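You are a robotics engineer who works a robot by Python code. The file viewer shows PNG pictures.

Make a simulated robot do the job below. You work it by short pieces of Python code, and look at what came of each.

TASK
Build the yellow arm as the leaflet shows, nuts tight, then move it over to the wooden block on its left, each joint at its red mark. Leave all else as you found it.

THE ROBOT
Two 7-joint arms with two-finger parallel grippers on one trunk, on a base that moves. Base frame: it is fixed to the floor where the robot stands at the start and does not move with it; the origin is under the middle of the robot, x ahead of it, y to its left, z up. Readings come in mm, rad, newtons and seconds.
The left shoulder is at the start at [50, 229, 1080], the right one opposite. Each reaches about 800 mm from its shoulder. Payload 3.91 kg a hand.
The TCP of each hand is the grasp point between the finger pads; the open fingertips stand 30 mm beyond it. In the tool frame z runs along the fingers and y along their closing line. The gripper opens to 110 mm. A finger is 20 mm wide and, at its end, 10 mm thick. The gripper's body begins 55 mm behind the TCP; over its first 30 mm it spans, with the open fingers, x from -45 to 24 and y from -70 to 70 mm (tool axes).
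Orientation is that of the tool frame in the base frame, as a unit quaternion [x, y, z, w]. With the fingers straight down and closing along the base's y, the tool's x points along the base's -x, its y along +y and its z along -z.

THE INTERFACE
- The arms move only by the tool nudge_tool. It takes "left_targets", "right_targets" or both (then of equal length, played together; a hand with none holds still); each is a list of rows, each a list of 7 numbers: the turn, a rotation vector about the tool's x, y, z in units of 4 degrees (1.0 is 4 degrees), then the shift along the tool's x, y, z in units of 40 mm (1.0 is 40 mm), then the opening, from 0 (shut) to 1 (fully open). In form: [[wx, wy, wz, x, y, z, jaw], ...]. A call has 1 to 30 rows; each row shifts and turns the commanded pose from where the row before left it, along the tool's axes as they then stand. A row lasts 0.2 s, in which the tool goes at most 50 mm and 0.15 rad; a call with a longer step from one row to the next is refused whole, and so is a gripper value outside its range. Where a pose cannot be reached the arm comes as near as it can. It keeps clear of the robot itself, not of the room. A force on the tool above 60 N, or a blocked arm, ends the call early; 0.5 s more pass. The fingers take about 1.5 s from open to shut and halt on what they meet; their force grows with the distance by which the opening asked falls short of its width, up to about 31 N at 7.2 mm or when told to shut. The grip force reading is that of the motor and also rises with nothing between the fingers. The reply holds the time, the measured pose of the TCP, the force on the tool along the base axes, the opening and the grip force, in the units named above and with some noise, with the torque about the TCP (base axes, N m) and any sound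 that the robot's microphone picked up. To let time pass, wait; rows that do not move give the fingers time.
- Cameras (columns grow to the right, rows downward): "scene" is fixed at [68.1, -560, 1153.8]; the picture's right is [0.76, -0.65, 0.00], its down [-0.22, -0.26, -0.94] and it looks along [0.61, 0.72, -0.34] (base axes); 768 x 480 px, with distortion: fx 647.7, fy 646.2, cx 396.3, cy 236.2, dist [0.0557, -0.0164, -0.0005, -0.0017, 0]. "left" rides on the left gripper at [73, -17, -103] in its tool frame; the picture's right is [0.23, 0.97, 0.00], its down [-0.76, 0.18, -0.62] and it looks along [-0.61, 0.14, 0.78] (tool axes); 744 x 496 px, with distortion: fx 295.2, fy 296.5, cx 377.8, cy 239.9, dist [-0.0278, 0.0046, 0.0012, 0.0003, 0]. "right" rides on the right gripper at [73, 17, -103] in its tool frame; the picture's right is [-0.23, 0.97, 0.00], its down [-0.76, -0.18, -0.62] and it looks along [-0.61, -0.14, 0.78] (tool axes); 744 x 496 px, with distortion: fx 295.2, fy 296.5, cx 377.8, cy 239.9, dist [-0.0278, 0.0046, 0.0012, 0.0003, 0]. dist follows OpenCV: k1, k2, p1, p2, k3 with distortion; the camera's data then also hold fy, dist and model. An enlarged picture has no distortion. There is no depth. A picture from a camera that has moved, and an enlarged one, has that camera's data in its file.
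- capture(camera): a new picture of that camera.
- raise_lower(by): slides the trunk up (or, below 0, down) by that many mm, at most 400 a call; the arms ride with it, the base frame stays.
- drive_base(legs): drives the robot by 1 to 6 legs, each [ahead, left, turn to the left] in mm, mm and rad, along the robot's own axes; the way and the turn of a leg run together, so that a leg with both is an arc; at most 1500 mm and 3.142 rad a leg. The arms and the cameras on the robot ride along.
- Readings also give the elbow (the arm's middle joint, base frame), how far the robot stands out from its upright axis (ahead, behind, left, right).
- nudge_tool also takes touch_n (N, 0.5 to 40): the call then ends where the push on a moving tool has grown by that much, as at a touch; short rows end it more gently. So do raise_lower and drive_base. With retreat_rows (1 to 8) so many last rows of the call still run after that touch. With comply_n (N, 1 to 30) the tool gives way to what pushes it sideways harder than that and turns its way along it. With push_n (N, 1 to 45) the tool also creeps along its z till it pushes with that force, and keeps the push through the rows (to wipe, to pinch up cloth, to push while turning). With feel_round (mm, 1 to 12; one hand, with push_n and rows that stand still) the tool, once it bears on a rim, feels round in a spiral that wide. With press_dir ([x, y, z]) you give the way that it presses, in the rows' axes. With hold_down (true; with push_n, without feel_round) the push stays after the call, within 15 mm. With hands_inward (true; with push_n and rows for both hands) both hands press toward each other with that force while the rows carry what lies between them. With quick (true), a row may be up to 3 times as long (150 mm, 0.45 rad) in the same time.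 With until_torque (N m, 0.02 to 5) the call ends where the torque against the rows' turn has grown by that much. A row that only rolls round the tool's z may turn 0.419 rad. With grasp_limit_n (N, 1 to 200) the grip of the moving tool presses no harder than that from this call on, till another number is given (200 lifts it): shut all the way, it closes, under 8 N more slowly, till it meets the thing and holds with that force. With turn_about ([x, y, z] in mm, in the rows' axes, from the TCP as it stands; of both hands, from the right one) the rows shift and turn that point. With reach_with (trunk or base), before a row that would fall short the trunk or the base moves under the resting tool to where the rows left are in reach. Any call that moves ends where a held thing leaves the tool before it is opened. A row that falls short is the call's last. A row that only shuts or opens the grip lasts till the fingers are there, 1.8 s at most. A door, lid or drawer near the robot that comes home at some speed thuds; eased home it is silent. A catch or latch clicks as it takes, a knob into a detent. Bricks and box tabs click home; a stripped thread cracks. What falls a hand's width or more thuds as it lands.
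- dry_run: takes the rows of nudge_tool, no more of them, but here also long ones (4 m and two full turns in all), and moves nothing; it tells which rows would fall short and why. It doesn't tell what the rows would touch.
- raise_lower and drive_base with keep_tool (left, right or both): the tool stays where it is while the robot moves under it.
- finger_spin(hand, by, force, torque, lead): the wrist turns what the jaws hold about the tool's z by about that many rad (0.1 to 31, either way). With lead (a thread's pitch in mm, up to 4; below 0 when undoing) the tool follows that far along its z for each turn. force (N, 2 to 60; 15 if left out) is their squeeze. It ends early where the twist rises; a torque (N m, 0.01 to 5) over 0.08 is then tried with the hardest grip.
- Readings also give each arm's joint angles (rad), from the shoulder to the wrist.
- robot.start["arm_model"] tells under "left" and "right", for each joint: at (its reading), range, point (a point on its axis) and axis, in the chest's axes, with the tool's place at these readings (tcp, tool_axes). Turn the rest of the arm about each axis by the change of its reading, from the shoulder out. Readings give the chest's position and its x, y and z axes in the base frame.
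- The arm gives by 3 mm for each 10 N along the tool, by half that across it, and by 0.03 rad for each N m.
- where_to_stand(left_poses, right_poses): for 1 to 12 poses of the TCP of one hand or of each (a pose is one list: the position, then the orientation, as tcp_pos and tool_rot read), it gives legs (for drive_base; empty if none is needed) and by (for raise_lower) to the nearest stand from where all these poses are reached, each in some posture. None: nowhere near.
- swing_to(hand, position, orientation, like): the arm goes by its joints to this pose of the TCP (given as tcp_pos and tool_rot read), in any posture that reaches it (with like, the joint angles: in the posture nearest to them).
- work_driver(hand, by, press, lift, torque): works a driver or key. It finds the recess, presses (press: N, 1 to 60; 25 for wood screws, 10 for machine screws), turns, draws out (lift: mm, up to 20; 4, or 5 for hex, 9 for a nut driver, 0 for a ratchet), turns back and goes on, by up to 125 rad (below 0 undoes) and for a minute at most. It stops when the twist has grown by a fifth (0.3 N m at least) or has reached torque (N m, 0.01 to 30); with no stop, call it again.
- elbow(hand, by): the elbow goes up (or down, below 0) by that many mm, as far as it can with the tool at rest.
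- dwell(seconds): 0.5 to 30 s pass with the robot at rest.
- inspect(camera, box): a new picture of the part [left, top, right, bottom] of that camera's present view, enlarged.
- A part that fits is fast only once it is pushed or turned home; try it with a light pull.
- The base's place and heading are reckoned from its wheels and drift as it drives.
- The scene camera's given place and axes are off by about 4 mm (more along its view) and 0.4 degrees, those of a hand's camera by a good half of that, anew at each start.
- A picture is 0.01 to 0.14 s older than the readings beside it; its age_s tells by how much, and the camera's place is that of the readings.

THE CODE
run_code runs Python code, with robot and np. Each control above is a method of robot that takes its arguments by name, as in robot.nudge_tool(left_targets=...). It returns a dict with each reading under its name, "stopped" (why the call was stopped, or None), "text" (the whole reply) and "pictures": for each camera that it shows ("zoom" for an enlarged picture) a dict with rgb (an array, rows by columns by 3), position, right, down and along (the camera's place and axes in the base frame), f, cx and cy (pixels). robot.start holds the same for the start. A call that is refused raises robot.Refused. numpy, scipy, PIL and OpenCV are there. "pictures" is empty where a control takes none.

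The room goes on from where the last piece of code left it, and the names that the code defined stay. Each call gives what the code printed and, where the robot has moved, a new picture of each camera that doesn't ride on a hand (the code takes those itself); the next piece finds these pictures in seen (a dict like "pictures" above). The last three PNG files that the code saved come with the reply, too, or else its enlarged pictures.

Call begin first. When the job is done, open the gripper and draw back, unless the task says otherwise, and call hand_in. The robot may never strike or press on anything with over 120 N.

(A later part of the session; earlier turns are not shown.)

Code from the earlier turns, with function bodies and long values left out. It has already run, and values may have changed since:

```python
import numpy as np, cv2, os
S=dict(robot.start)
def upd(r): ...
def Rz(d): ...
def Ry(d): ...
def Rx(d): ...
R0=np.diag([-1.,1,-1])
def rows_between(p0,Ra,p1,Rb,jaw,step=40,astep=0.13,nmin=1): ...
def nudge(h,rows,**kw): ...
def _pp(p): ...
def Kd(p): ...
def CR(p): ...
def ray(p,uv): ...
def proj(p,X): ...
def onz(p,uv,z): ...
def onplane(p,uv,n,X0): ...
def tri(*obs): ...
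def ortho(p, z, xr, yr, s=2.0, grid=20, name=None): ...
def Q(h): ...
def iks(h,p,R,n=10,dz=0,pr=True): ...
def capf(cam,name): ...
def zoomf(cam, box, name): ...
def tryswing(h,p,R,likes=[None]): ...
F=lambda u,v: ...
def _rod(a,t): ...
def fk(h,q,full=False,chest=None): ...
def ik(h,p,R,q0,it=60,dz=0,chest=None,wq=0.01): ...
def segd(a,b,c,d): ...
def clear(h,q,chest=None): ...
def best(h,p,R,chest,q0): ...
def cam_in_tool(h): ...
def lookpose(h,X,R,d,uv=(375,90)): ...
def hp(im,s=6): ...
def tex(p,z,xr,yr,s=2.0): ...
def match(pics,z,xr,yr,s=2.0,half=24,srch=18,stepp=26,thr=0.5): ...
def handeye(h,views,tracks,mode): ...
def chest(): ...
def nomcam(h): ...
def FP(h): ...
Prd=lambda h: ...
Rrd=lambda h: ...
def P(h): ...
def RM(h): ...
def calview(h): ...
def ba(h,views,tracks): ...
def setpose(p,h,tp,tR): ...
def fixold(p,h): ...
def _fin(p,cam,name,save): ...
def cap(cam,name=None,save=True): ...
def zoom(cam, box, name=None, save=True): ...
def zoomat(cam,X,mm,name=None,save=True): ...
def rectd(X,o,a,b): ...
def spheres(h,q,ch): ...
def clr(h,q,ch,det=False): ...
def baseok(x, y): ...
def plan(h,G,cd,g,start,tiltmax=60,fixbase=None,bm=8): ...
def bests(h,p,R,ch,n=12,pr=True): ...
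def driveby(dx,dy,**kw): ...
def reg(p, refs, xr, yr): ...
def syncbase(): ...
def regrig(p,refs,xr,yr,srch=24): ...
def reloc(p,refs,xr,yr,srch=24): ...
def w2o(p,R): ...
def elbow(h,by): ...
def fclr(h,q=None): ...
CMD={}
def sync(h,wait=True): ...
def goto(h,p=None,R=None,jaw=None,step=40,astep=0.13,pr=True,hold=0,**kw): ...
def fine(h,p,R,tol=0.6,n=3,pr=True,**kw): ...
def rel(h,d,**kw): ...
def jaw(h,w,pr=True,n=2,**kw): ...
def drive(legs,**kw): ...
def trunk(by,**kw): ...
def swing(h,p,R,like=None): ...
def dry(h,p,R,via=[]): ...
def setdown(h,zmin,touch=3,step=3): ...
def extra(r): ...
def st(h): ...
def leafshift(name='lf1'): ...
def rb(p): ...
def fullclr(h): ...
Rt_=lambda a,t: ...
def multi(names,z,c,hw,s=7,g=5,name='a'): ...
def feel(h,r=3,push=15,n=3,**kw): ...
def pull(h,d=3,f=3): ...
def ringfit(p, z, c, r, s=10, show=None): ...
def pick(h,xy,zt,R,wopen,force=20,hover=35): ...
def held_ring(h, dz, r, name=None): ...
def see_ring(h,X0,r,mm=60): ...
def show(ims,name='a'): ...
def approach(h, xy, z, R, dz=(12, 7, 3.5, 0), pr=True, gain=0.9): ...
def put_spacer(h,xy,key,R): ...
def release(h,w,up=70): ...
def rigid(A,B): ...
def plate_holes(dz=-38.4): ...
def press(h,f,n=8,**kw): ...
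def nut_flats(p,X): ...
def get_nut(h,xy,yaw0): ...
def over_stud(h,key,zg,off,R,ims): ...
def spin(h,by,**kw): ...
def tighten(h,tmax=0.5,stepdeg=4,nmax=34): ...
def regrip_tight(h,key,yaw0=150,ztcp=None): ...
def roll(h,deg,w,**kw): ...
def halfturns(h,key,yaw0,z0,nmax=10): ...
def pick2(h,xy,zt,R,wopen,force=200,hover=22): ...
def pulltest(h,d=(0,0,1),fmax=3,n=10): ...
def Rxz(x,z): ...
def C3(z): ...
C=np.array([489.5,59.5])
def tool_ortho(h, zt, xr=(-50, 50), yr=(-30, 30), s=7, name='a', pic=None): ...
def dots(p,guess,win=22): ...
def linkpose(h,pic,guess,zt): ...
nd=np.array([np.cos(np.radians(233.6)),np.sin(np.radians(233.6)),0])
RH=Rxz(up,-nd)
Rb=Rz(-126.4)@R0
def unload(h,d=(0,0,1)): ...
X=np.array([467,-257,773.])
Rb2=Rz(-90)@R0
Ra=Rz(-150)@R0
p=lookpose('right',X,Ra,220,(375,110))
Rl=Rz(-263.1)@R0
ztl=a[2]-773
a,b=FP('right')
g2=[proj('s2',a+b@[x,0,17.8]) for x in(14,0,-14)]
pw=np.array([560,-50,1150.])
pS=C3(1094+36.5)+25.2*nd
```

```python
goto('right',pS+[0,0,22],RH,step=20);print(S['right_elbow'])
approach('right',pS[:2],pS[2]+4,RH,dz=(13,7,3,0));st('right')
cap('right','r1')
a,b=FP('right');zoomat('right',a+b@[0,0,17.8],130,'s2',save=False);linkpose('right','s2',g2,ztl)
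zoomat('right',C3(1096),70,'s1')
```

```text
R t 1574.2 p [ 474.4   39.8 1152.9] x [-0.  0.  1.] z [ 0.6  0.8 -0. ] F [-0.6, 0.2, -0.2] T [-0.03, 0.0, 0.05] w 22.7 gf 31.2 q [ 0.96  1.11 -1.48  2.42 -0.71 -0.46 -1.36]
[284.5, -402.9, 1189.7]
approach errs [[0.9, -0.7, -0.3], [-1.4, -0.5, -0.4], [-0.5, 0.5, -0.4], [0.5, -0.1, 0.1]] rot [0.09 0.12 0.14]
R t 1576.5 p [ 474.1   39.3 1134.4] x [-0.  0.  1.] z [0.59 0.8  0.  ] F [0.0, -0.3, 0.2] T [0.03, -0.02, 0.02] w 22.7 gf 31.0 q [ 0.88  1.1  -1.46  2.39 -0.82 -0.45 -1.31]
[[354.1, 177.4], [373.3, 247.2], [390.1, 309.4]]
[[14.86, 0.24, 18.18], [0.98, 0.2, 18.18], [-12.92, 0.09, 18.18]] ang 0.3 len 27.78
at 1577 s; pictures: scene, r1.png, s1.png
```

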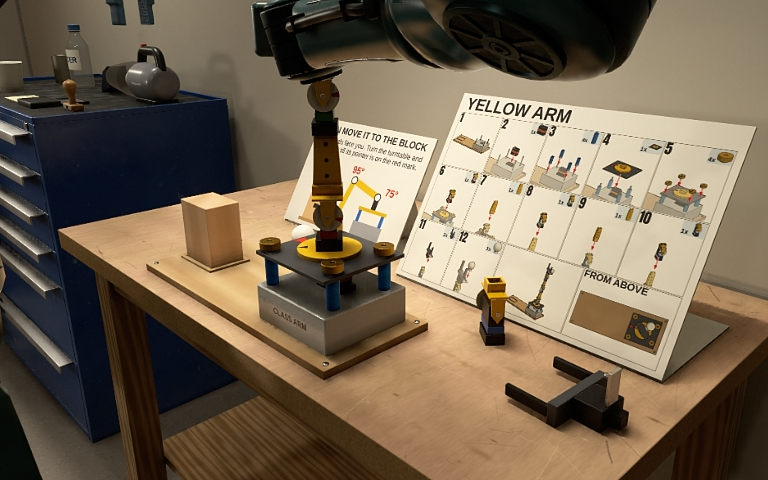

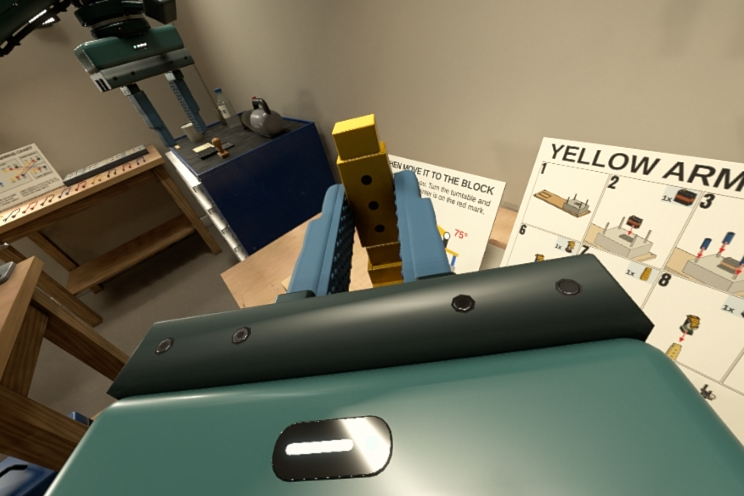

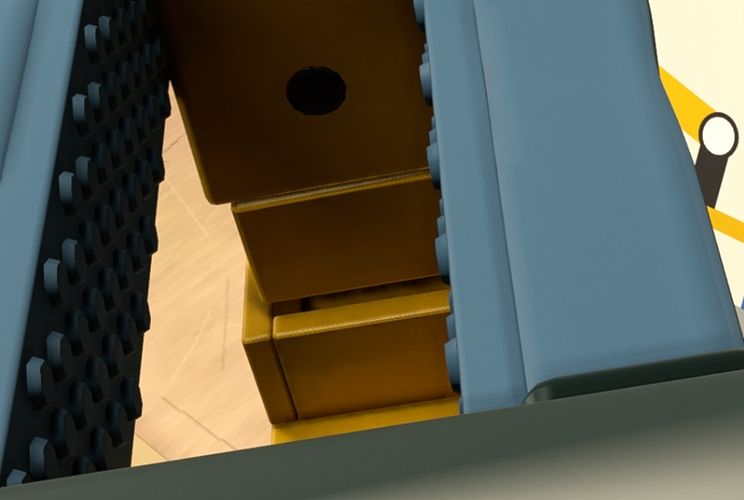

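```python
a,b=FP('right')
for z in(1094,1095,1096):
  for nm,uv in [('outer corner',(242,343)),('inner corner',(273,317))]:
    X=onz('s1',uv,z);print(z,nm,X,(b.T@(X-a)).round(2))
for nm,uv in [('tenon corner',(263,304)),('shoulder',(231,204))]:
    print(nm,(b.T@(onplane('s1',uv,b[:,2],a+b[:,2]*ztl)-a)).round(2))
```

```text
1094 outer corner [ 474.25   61.6  1094.  ] [-40.36 -13.23  18.02]
1094 inner corner [ 478.38   62.13 1094.  ] [-40.36 -10.23  20.91]
1095 outer corner [ 473.84   60.58 1095.  ] [-39.36 -12.95  16.96]
1095 inner corner [ 477.94   61.11 1095.  ] [-39.36  -9.98  19.82]
1096 outer corner [ 473.44   59.56 1096.  ] [-38.36 -12.67  15.9 ]
1096 inner corner [ 477.49   60.08 1096.  ] [-38.36  -9.72  18.73]
tenon corner [-36.02 -10.11  18.18]
shoulder [-23.52 -10.    18.18]
at 1577 s; pictures: none, as the robot has not moved
```

```python
goto('right',CMD['right'][0]+b@[0,0,1.3]+[0,0,-1.5],step=2,hold=1)
zoomat('right',C3(1096),70,'s1')
r=goto('right',CMD['right'][0]+[0,0,-13],step=1.5,touch_n=3);print(r['stopped'],extra(r))
zoomat('right',C3(1096),70,'s2')
```

```text
R t 1577.0 p [ 475.    40.1 1133.5] x [-0.  0.  1.] z [0.59 0.8  0.  ] F [0.5, 0.4, 0.0] T [0.01, 0.01, 0.0] w 22.7 gf 30.7 q [ 0.88  1.09 -1.46  2.38 -0.83 -0.45 -1.31]
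R t 1578.2 p [ 475.1   40.1 1130.2] x [-0.  0.  1.] z [ 0.6  0.8 -0. ] F [0.7, -0.3, -0.9] T [-0.07, -0.02, -0.01] w 22.7 gf 31.0 q [ 0.87  1.09 -1.46  2.38 -0.83 -0.45 -1.31] STOP: touch
stopped in row 3 (right hand): the force on the tool changed by as much as was asked; the commanded pose now lies on the row's line, as far along as the tool got []
at 1578 s; pictures: scene, s1.png, s2.png
```

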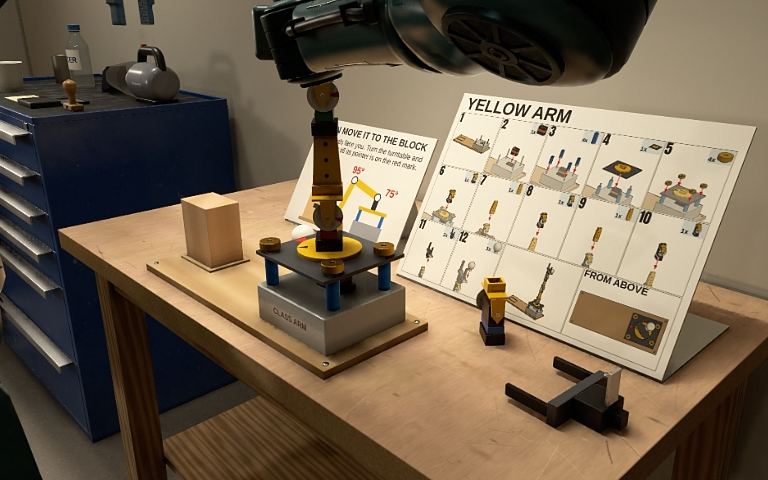

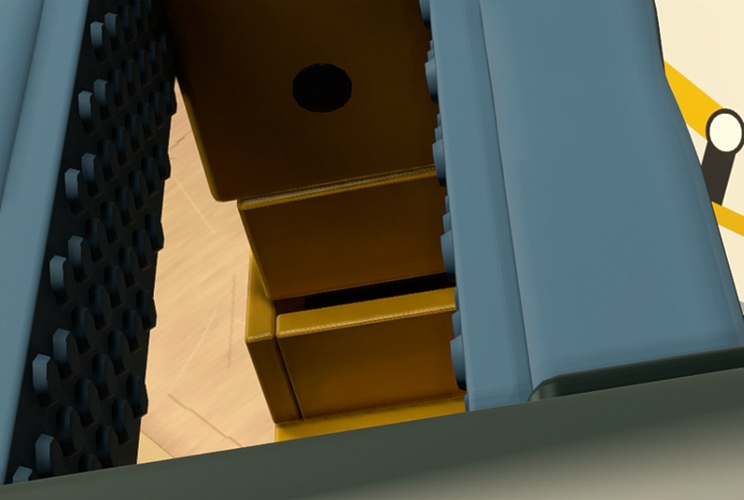

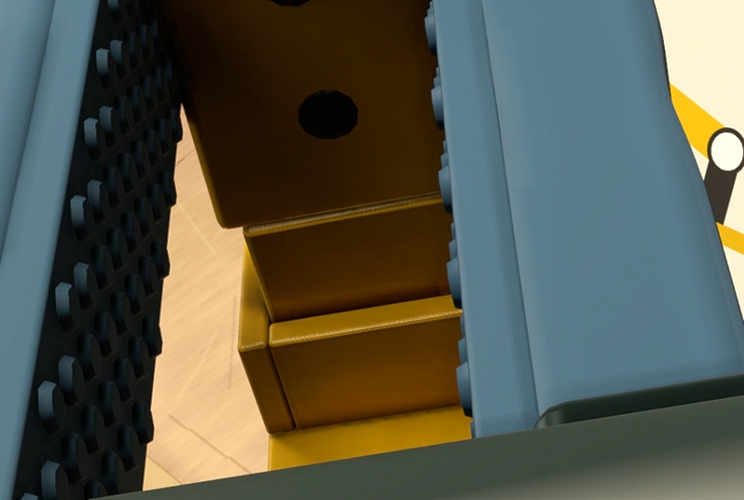

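```python
r=feel('right',2,16,press_dir=[-1,0,0])
zoomat('right',C3(1096),70,'s2')
```

```text
R t 1580.8 p [ 475.3   40.2 1119.9] x [-0.01 -0.01  1.  ] z [0.6  0.8  0.02] F [0.6, -1.1, -0.4] T [0.03, -0.02, -0.08] w 22.7 gf 31.1 q [ 0.8   1.07 -1.42  2.35 -0.94 -0.43 -1.24] STOP: stopped in row 3 (right hand): it sank and bears again, or is held from two sides; the commanded pose is now the measured one the right tool went since the first touch: [0.2, 0.0, -0.4] heard: snap
   mean [1.45, -1.77, 4.59]
at 1581 s; pictures: scene, s2.png
```

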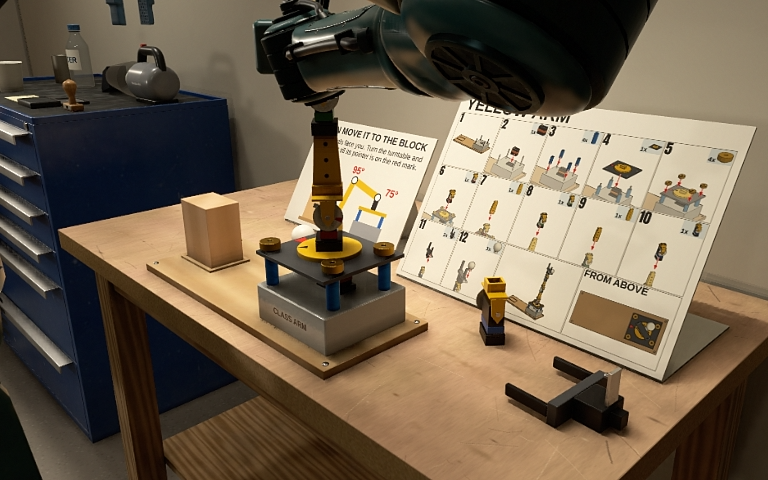

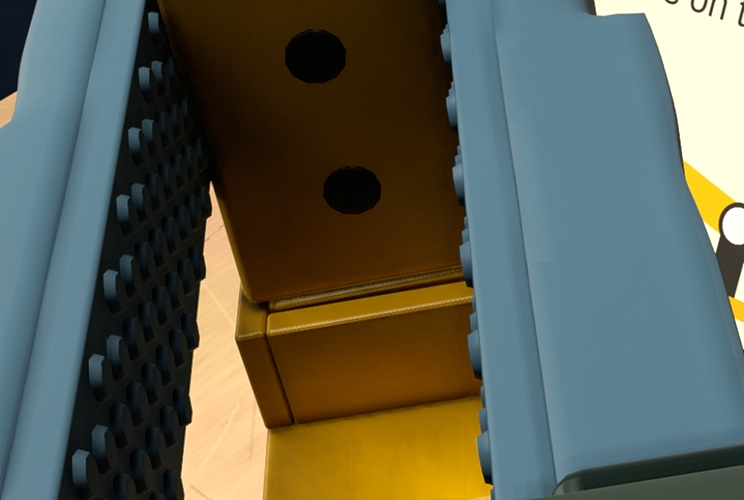

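```python
pulltest('right')
nudge('right',[[0,0,0,-1/40,0,0,0]]);sync('right')
jaw('right',70)
p1=P('right')+[0,0,62]
dry('right',[560,-50,1182],RH,via=[(p1,RH)])
```

```text
0 [ 0.3 -0.7 -0.4] [-0.4  0.2 -2. ] []
1 [ 0.3 -0.7 -0.4] [ 0.2 -0.3 -4.7] []
R t 1585.0 p [ 475.3   39.6 1119.7] x [-0.01 -0.01  1.  ] z [0.6  0.8  0.02] F [-0.1, 0.3, -0.2] T [-0.01, 0.01, 0.0] w 69.9 gf 0.0 q [ 0.8   1.08 -1.42  2.35 -0.95 -0.43 -1.24]
3 every row is in reach
at 1585 s; pictures: scene
```

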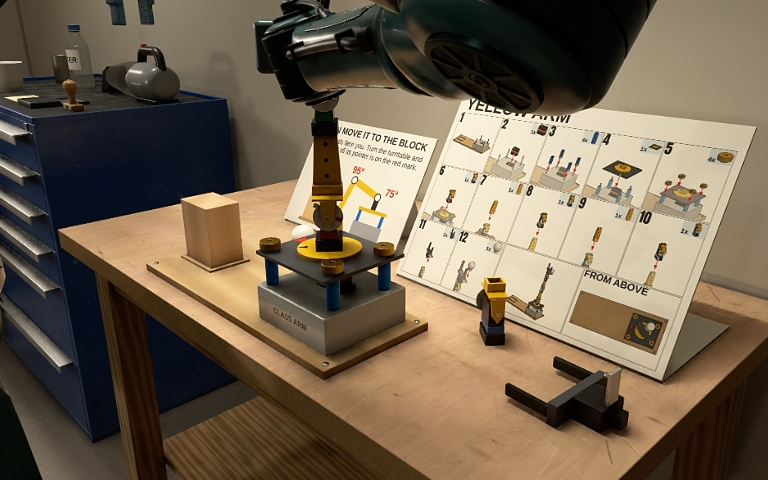

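```python
goto('right',p1,RH,step=15)
if P('right')[2]>1178:
    goto('right',[570,-60,1182],RH,step=20)
    for t in (60,30,0):
        goto('right',[570,-60,1200],Rb@Ry(t),astep=0.08);print(S['right_elbow'])
        if S['stopped']: break
    Rj=Rz(-36.6)@R0
    p=lookpose('right',C3(1158),Rb,190,(375,110));print(p)
    dry('right',p,Rb,via=[([550,-50,1240],Rb)])
```

```text
R t 1586.6 p [ 475.5   39.5 1183.5] x [-0.    0.01  1.  ] z [ 0.59  0.81 -0.  ] F [0.2, -0.4, 0.3] T [0.0, 0.0, 0.0] w 69.9 gf 0.1 q [ 1.09  1.13 -1.49  2.47 -0.51 -0.47 -1.45]
R t 1588.5 p [ 570.2  -60.2 1183.3] x [-0.  0.  1.] z [ 0.59  0.81 -0.  ] F [0.9, -0.2, -0.4] T [0.01, 0.03, 0.01] w 69.9 gf 0.1 q [ 0.51  1.18 -0.68  2.12 -0.85  0.14 -1.08]
R t 1590.2 p [ 569.9  -60.2 1198.8] x [0.29 0.4  0.87] z [ 0.51  0.7  -0.5 ] F [0.2, -0.1, -0.3] T [-0.01, -0.02, 0.0] w 69.9 gf 0.0 q [ 1.32  1.23 -1.24  2.12 -1.58  0.65 -0.01]
[275.3, -423.5, 1253.6]
R t 1592.0 p [ 570.3  -59.3 1197.5] x [0.51 0.7  0.5 ] z [ 0.29  0.4  -0.87] F [-0.1, 0.8, 0.5] T [-0.01, 0.03, -0.02] w 69.9 gf 0.1 q [ 1.56  0.97 -1.28  1.93 -1.52  1.31  0.09]
[344.3, -377.7, 1283.7]
R t 1594.0 p [ 569.6  -59.3 1198.9] x [ 0.59  0.81 -0.  ] z [-0. -0. -1.] F [0.0, 0.7, -0.9] T [0.01, -0.02, 0.0] w 69.9 gf 0.1 q [ 1.71  0.66 -1.42  1.63 -1.44  1.81  0.11]
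[405.2, -301.1, 1321.2]
[ 470.36   42.55 1239.56]
3 every row is in reach
at 1594 s; pictures: scene
```

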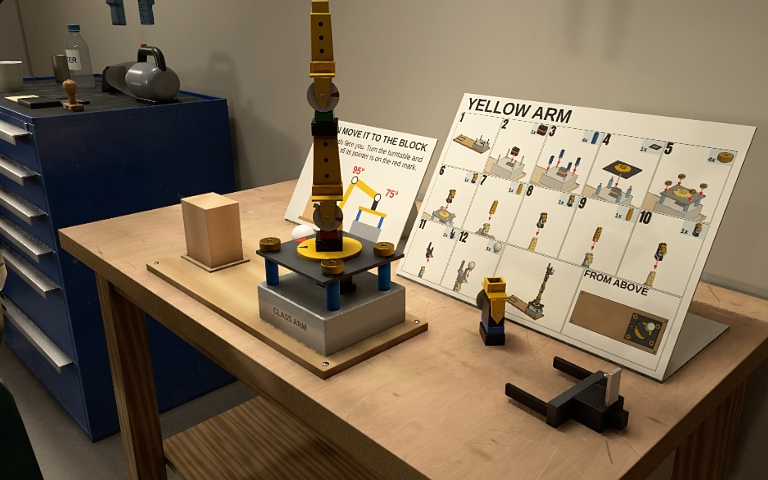

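```python
goto('right',[550,-50,1240],Rb,step=25,pr=False)
fine('right',p,Rb)
zoomat('right',C3(1158),80,'s1')
p=lookpose('right',C3(1158),Rj,190,(375,110))
fine('right',p,Rj)
zoomat('right',C3(1158),80,'s2')
multi(['s1','s2'],1158,C,(25,25),11,5,'a')
```

```text
R t 1598.1 p [ 471.4   42.6 1239. ] x [0.59 0.8  0.  ] z [-0.  0. -1.] F [-0.8, 0.0, 0.5] T [0.0, 0.01, 0.0] w 69.9 gf 0.1 q [ 1.92  0.47 -1.48  1.83 -1.21  1.72  0.52]
R t 1602.9 p [ 506.6   40.2 1240.4] x [-0.8  0.6  0. ] z [-0.    0.01 -1.  ] F [0.3, 0.1, -0.1] T [-0.02, 0.01, -0.01] w 69.9 gf 0.0 q [ 1.87  0.45 -1.46  1.7  -1.26  1.76 -1.15]
at 1603 s; pictures: scene, s1.png, s2.png, a.png
```

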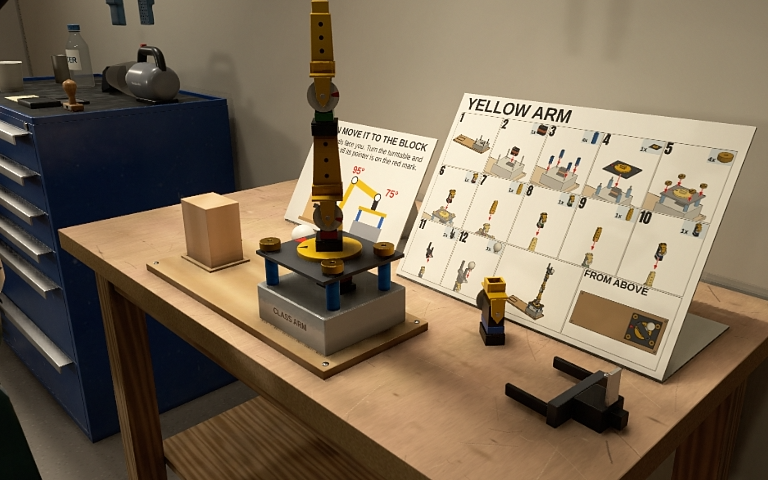

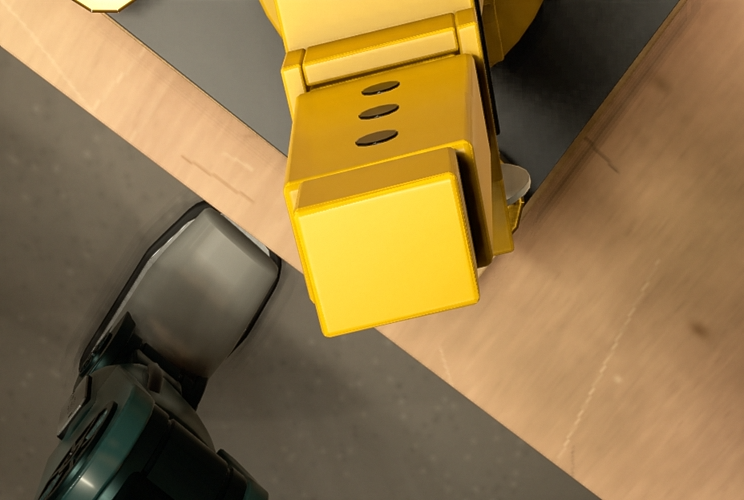

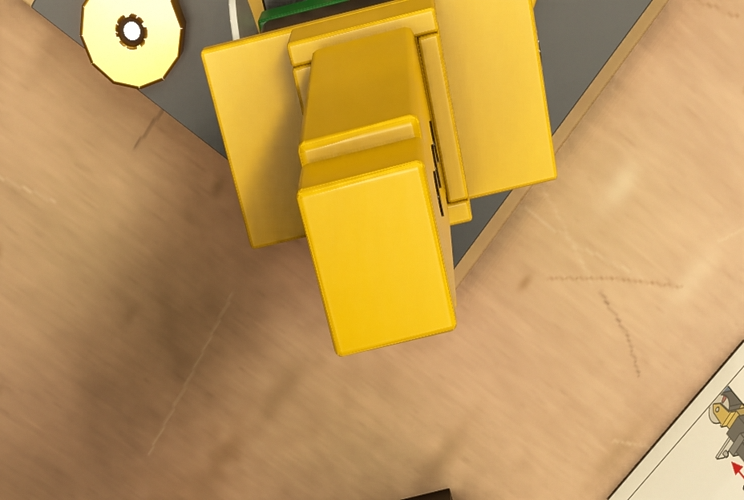

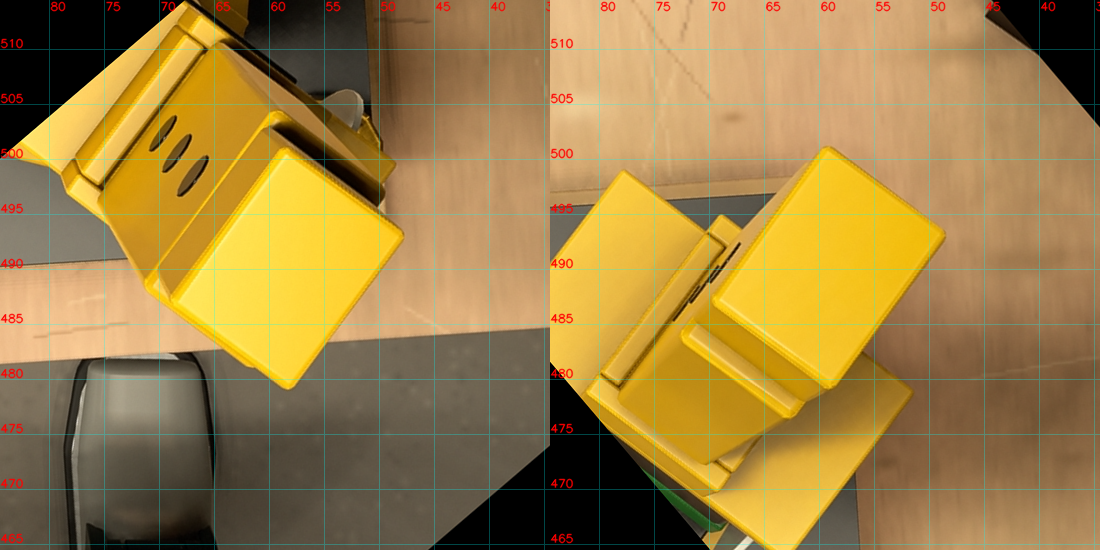

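```python
CR2=np.array([490.1,58.9])
Rc=Rz(-60)@R0
goto('right',[560,-110,1230],Rc,step=30,pr=False)
goto('right',[600,-130,1000],Rc,step=30)
X=np.array([625,-92,841.])
p=lookpose('right',X,Rc,200,(375,110));print(p)
fine('right',p,Rc)
zoomat('right',X,110,'s1')
Rc=Rz(-130)@R0
p=lookpose('right',X,Rc,200,(375,110));print(p)
fine('right',p,Rc)
zoomat('right',X,110,'s2')
multi(['s1','s2'],841,X,(35,35),8,5,'a')
```

```text
R t 1606.8 p [ 600.4 -129.6 1001.2] x [-0.5   0.87  0.  ] z [ 0.  0. -1.] F [-0.6, 1.2, 0.6] T [-0.02, -0.03, 0.01] w 69.9 gf 0.0 q [ 1.47  0.79 -1.7   1.55 -1.64  1.37 -1.26]
[ 632.19 -113.84  932.22]
R t 1609.4 p [ 632.4 -113.   932.5] x [-0.5   0.87  0.  ] z [ 0.  0. -1.] F [0.6, -0.6, 0.6] T [-0.03, 0.01, 0.02] w 69.9 gf 0.0 q [ 1.36  0.62 -1.74  1.28 -1.66  1.24 -1.35]
[ 606.93 -106.23  932.22]
R t 1613.5 p [ 608.4 -105.9  932.2] x [0.65 0.76 0.  ] z [ 0. -0. -1.] F [0.4, -0.5, -0.4] T [0.0, 0.02, 0.0] w 69.9 gf 0.1 q [ 1.32  0.67 -1.69  1.42 -1.73  1.27 -0.03]
at 1614 s; pictures: scene, s1.png, s2.png, a.png
```

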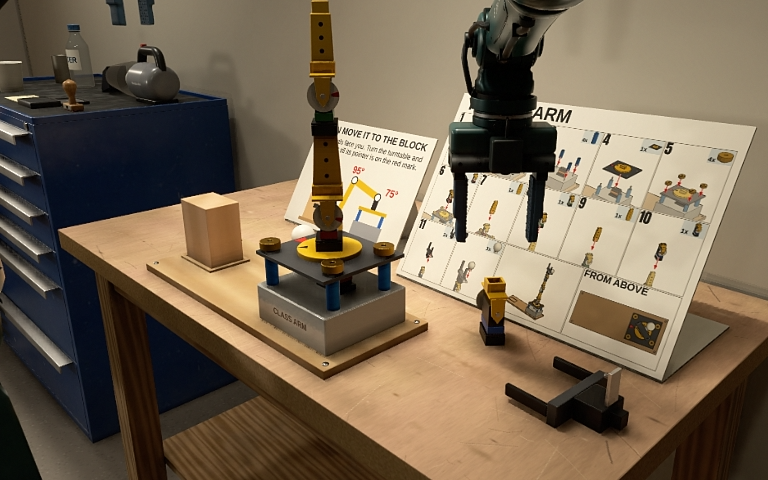

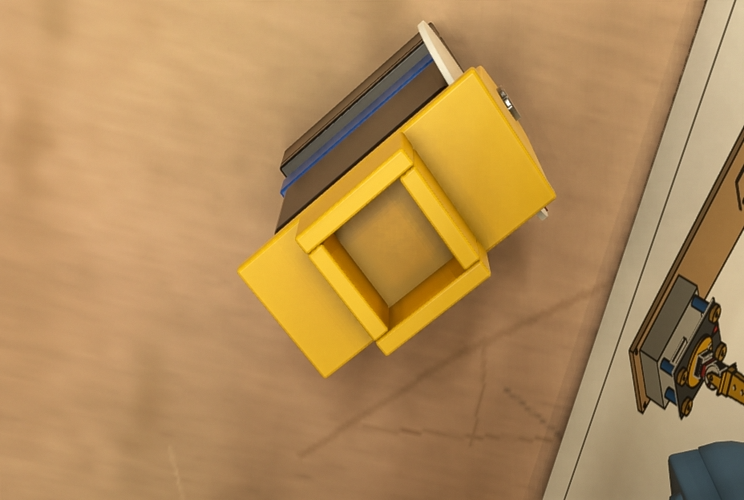

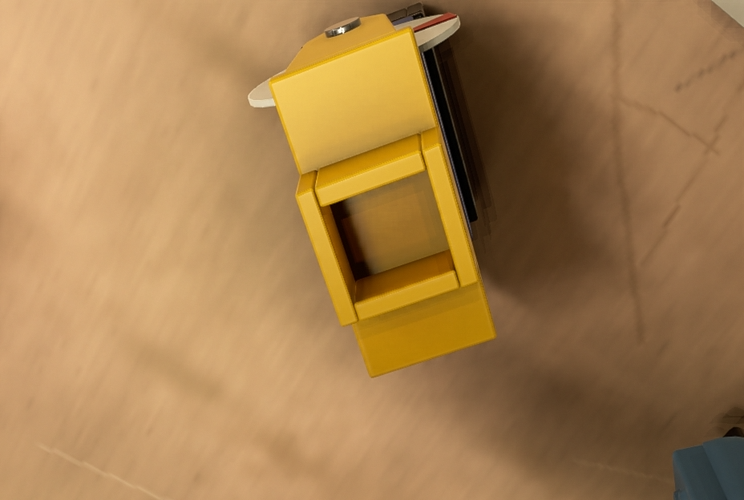

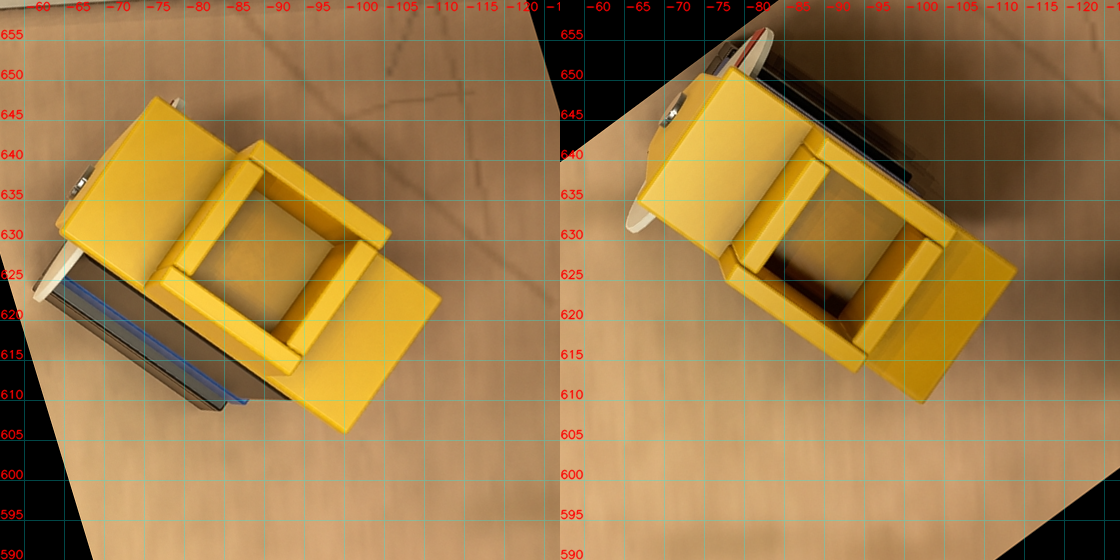

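```python
Rg=Rz(-35.1)@R0
goto('right',[628,-91.8,915],Rg,jaw=38/110,step=20)
pick2('right',(628,-91.8),861.3,Rg,38)
pg=P('right');ox=RM('right')[:2,0]@(np.array([628,-91.8])-pg[:2]);print(ox)
cap('right','r1')
zoomat('scene',[628,-91.8,810],160,'a')
```

```text
R t 1616.7 p [628.9 -91.3 914.5] x [-0.81  0.58 -0.  ] z [ 0. -0. -1.] F [0.6, -0.1, 0.5] T [-0.01, -0.02, 0.03] w 37.9 gf 0.1 q [ 1.33  0.57 -1.75  1.26 -1.68  1.22 -1.74]
approach errs [[-1.0, 0.5, 0.7], [0.8, -0.4, -0.4], [-1.3, 0.9, -0.8]] rot [ 0.34 -0.13 -0.18]
R t 1622.4 p [628.9 -93.2 861.4] x [-0.82  0.57 -0.  ] z [-0.   -0.01 -1.  ] F [0.1, 0.2, 0.4] T [0.01, 0.01, -0.01] w 19.5 gf 31.1 q [ 1.24  0.5  -1.77  1.13 -1.7   1.13 -1.79]
1.4839822059338281
at 1622 s; pictures: scene, r1.png, a.png
```

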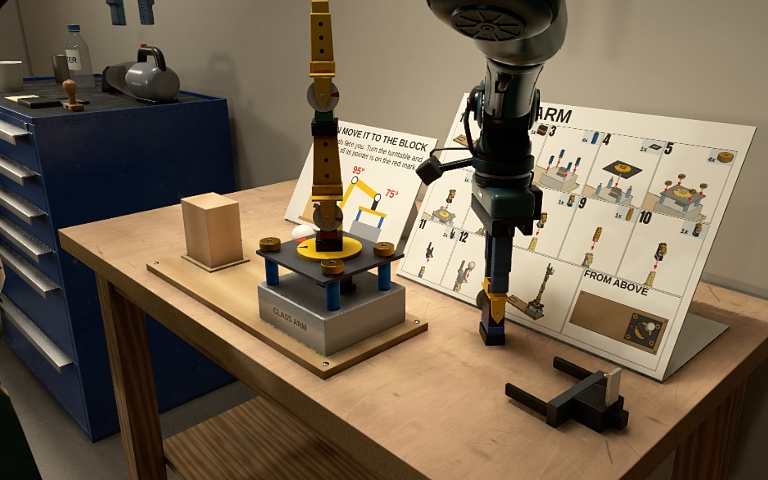

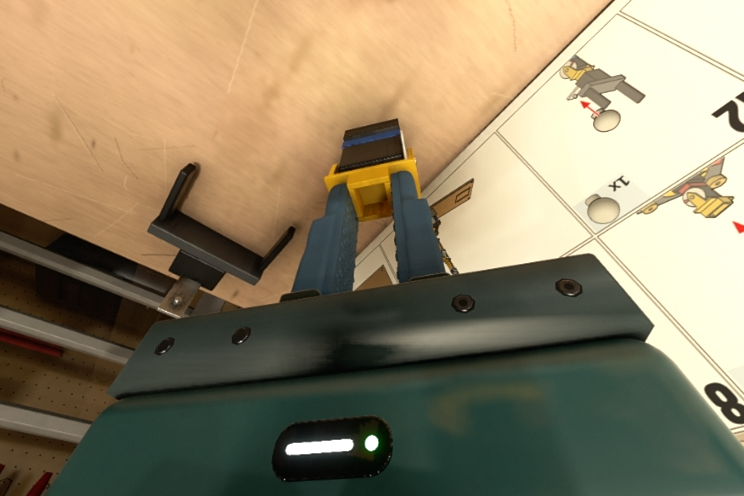

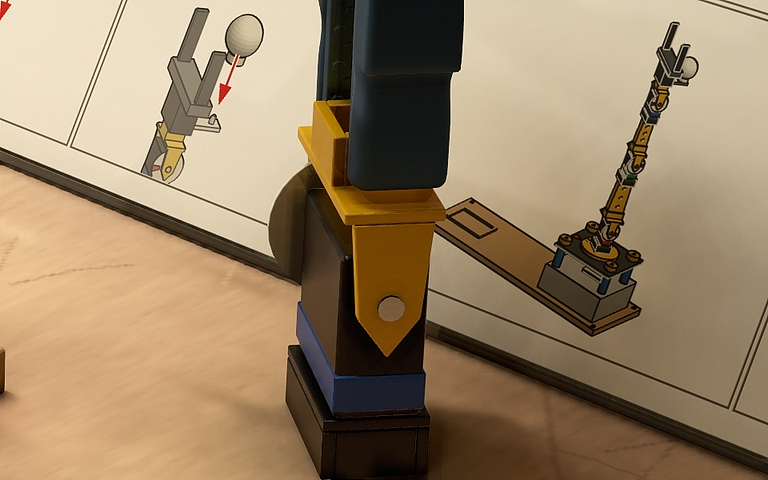

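```python
rel('right',[0,0,20],step=5,pr=False)
goto('right',[590,-130,1000],step=25,pr=False)
goto('right',[570,-140,1130],Rz(-126)@R0,step=25)
RB=Rz(-216.6)@R0
goto('right',[560,-130,1285],RB,step=25)
xy=CR2-RB[:2,0]*ox
dry('right',[xy[0],xy[1],1246],RB,via=[([xy[0],xy[1],1285],RB)])
```

```text
R t 1628.4 p [ 570.2 -141.6 1136.3] x [0.59 0.81 0.  ] z [ 0.  0. -1.] F [-0.1, -0.3, -1.4] T [-0.02, -0.01, 0.0] w 19.5 gf 31.3 q [ 1.74  0.9  -1.65  1.72 -1.46  1.61 -0.07]
R t 1631.4 p [ 559.8 -132.  1283.9] x [ 0.8 -0.6  0. ] z [ 0. -0. -1.] F [0.2, 0.0, -0.5] T [0.01, 0.01, 0.0] w 19.5 gf 30.8 q [ 2.1   0.79 -1.68  1.56 -1.2   1.84  1.5 ]
4 every row is in reach
at 1631 s; pictures: scene
```

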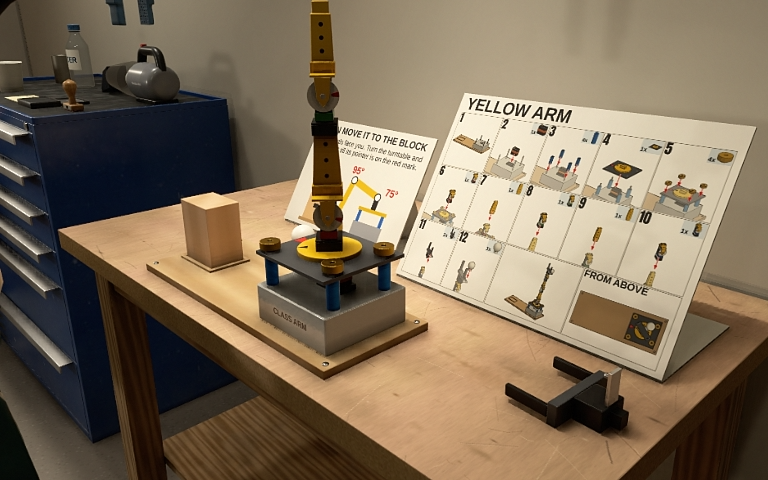

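```python
goto('right',[xy[0],xy[1],1285],RB,step=25)
approach('right',xy,1264,RB,dz=(14,7,3,0));st('right')
cap('right','r1')
zoomat('right',C3(1158),70,'s1')
```

```text
R t 1633.7 p [ 489.5   59.5 1284.7] x [ 0.8 -0.6  0. ] z [ 0.01 -0.   -1.  ] F [0.0, 0.3, -1.1] T [-0.03, 0.0, 0.01] w 19.5 gf 31.2 q [ 2.12  0.38 -1.61  1.63 -1.05  1.7   1.97]
approach errs [[-0.7, 0.8, 0.1], [-0.2, 0.3, 0.2], [0.6, -1.0, -0.5], [-0.2, 1.1, 0.2]] rot [ 0.06 -0.53  0.07]
R t 1635.9 p [ 489.1   58.7 1263.8] x [ 0.8  -0.6  -0.01] z [-0.01 -0.   -1.  ] F [0.3, -0.1, -1.1] T [-0.01, 0.01, 0.02] w 19.5 gf 31.0 q [ 2.09  0.39 -1.63  1.67 -1.07  1.67  1.98]
at 1636 s; pictures: scene, r1.png, s1.png
```

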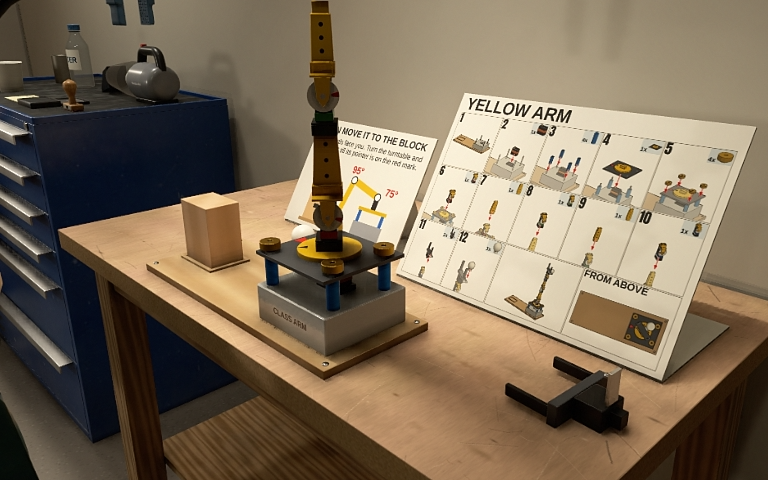

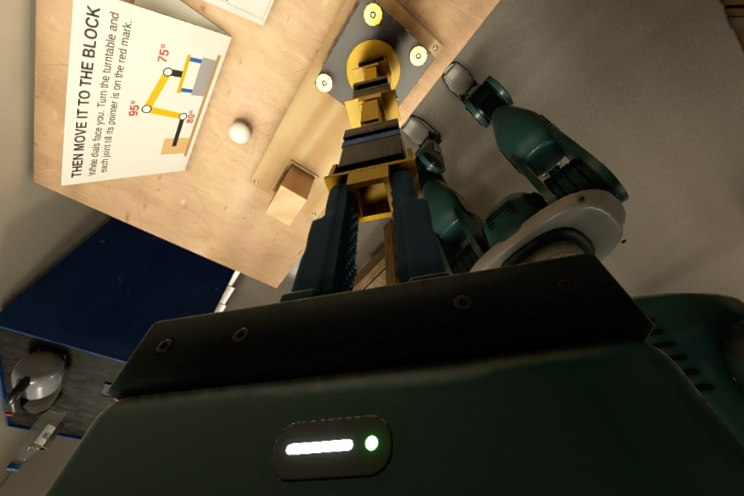

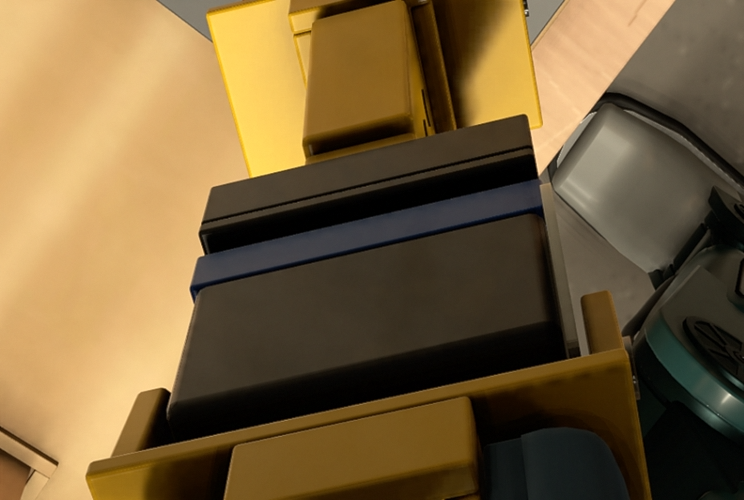

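```python
a,b=FP('right')
for nm,uv,z in [('j1',(212,186),1161.5),('j2',(526,114),1161.5),('t1',(303,139),1146),('t2',(410,113),1146)]:
    X=onz('s1',uv,z);print(nm,(b.T@(X-a)).round(2))
```

```text
j1 [ 13.77 -17.58 102.09]
j2 [ 13.44  19.12 102.33]
t1 [ 12.14  -7.89 117.66]
t2 [ 12.17   5.49 117.75]
at 1636 s; pictures: none, as the robot has not moved
```

```python
goto('right',CMD['right'][0]+b@[0,-1.7,0]+[0,0,-1.5],step=2,hold=1)
zoomat('right',C3(1158),70,'s1')
r=goto('right',CMD['right'][0]+[0,0,-13],step=1.5,touch_n=3);print(r['stopped'],extra(r))
zoomat('right',C3(1158),70,'s2')
```

```text
R t 1636.5 p [ 490.    60.8 1261.5] x [ 0.8  -0.59 -0.01] z [-0.01 -0.   -1.  ] F [0.2, 0.2, -1.6] T [0.02, 0.0, 0.01] w 19.5 gf 30.8 q [ 2.09  0.39 -1.63  1.67 -1.07  1.66  1.98]
R t 1638.8 p [ 490.6   61.4 1249.3] x [ 0.8  -0.6  -0.01] z [-0.01 -0.   -1.  ] F [0.0, 1.3, 0.6] T [0.02, 0.0, 0.02] w 19.5 gf 31.6 q [ 2.07  0.39 -1.65  1.68 -1.09  1.64  1.99]
None []
at 1639 s; pictures: scene, s1.png, s2.png
```

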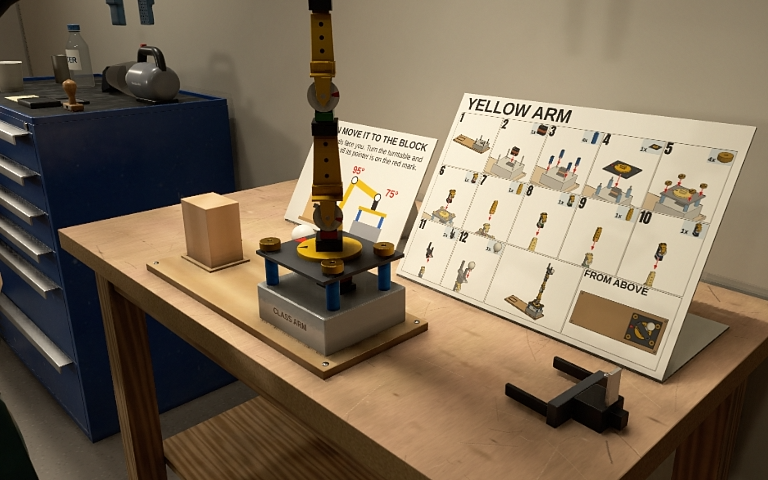

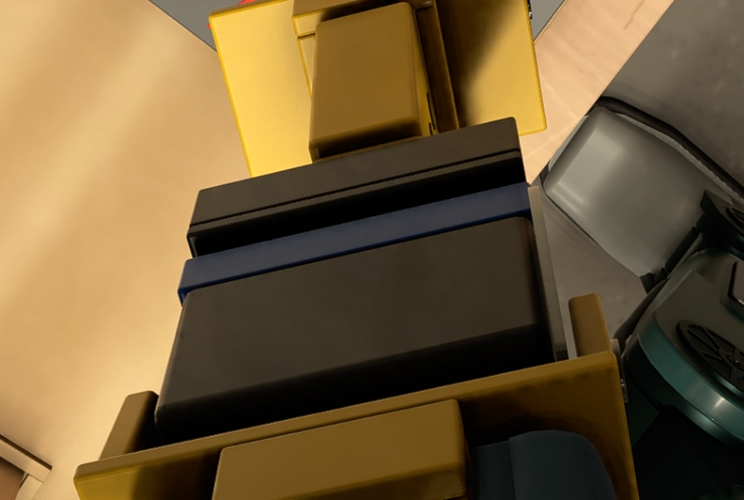

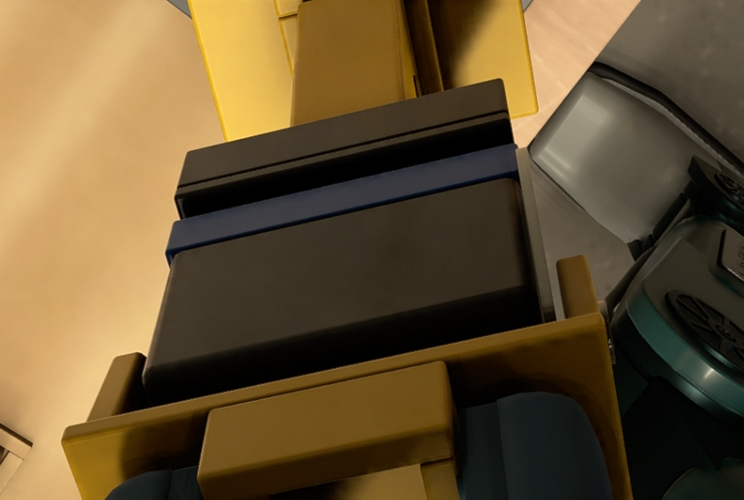

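```python
r=press('right',16,n=10)
unload('right');pulltest('right');st('right')
```

```text
R t 1641.2 p [ 491.    61.  1246.7] x [ 0.8  -0.6  -0.01] z [-0.01  0.01 -1.  ] F [-2.1, -1.2, 16.1] T [-0.06, 0.07, 0.03] w 19.5 gf 30.4 q [ 2.06  0.4  -1.65  1.7  -1.1   1.63  1.99] heard: snap
   moved [ 0.3 -0.4 -2.7] mean [-1.16, -0.62, 13.87]
0 [-0.2  0.3  0.6] [-1.4 -0.7  5.3] []
1 [0. 0. 0.] [-0.8 -0.3  4.2] []
2 [ 0.4 -0.9  0.4] [-1.2 -0.8  1.9] []
3 [-0.2 -0.5  1.5] [-1.7 -0.4 -2. ] []
4 [-0.3 -0.5  0.7] [-0.9 -0.5 -2.9] []
5 [-0.   0.1  1.6] [-1.5 -1.1 -7.6] []
R t 1646.2 p [ 490.1   61.1 1247.8] x [ 0.8  -0.6  -0.01] z [-0.01  0.01 -1.  ] F [-0.8, 0.3, -8.7] T [0.04, 0.03, 0.01] w 19.5 gf 31.0 q [ 2.06  0.4  -1.64  1.7  -1.1   1.63  1.99]
at 1646 s; pictures: scene
```

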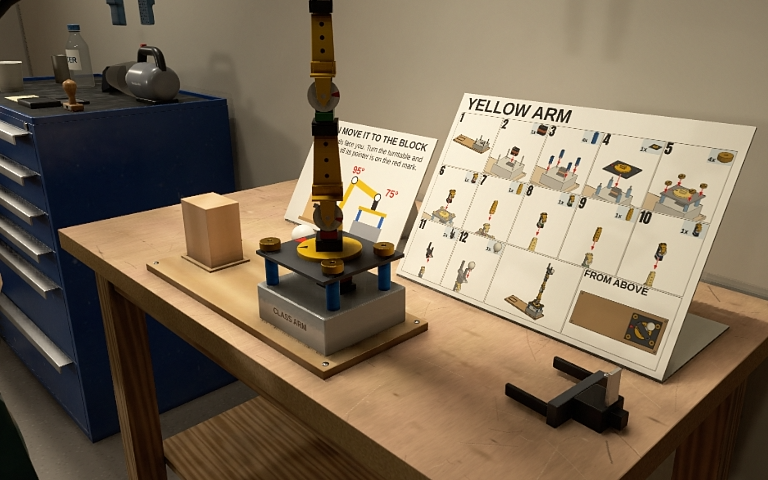

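```python
nudge('right',[[0,0,0,0,0,2.5/40,0]]);sync('right')
release('right',40,55)
p=lookpose('right',C3(1227),RB,180,(375,110));print(p)
fine('right',p,RB)
zoomat('right',C3(1227),80,'s1')
p=lookpose('right',C3(1227),Rb,180,(375,110));print(p)
fine('right',p,Rb)
zoomat('right',C3(1227),80,'s2')
multi(['s1','s2'],1227,C,(25,25),11,5,'a')
```

```text
[ 471.    80.7 1298.9]
R t 1651.7 p [ 471.1   80.6 1298.2] x [ 0.8 -0.6  0. ] z [ 0. -0. -1.] F [-0.5, -0.7, 0.1] T [-0.02, 0.0, 0.0] w 39.5 gf 0.0 q [ 2.15  0.32 -1.58  1.62 -1.01  1.71  2.03]
[ 468.37   40.93 1298.9 ]
R t 1656.4 p [ 468.3   41.1 1298.6] x [ 0.59  0.81 -0.  ] z [-0. -0. -1.] F [0.5, 0.1, 0.0] T [0.0, -0.04, 0.0] w 39.5 gf 0.1 q [ 2.05  0.44 -1.45  1.71 -1.08  1.81  0.47]
at 1656 s; pictures: scene, s1.png, s2.png, a.png
```

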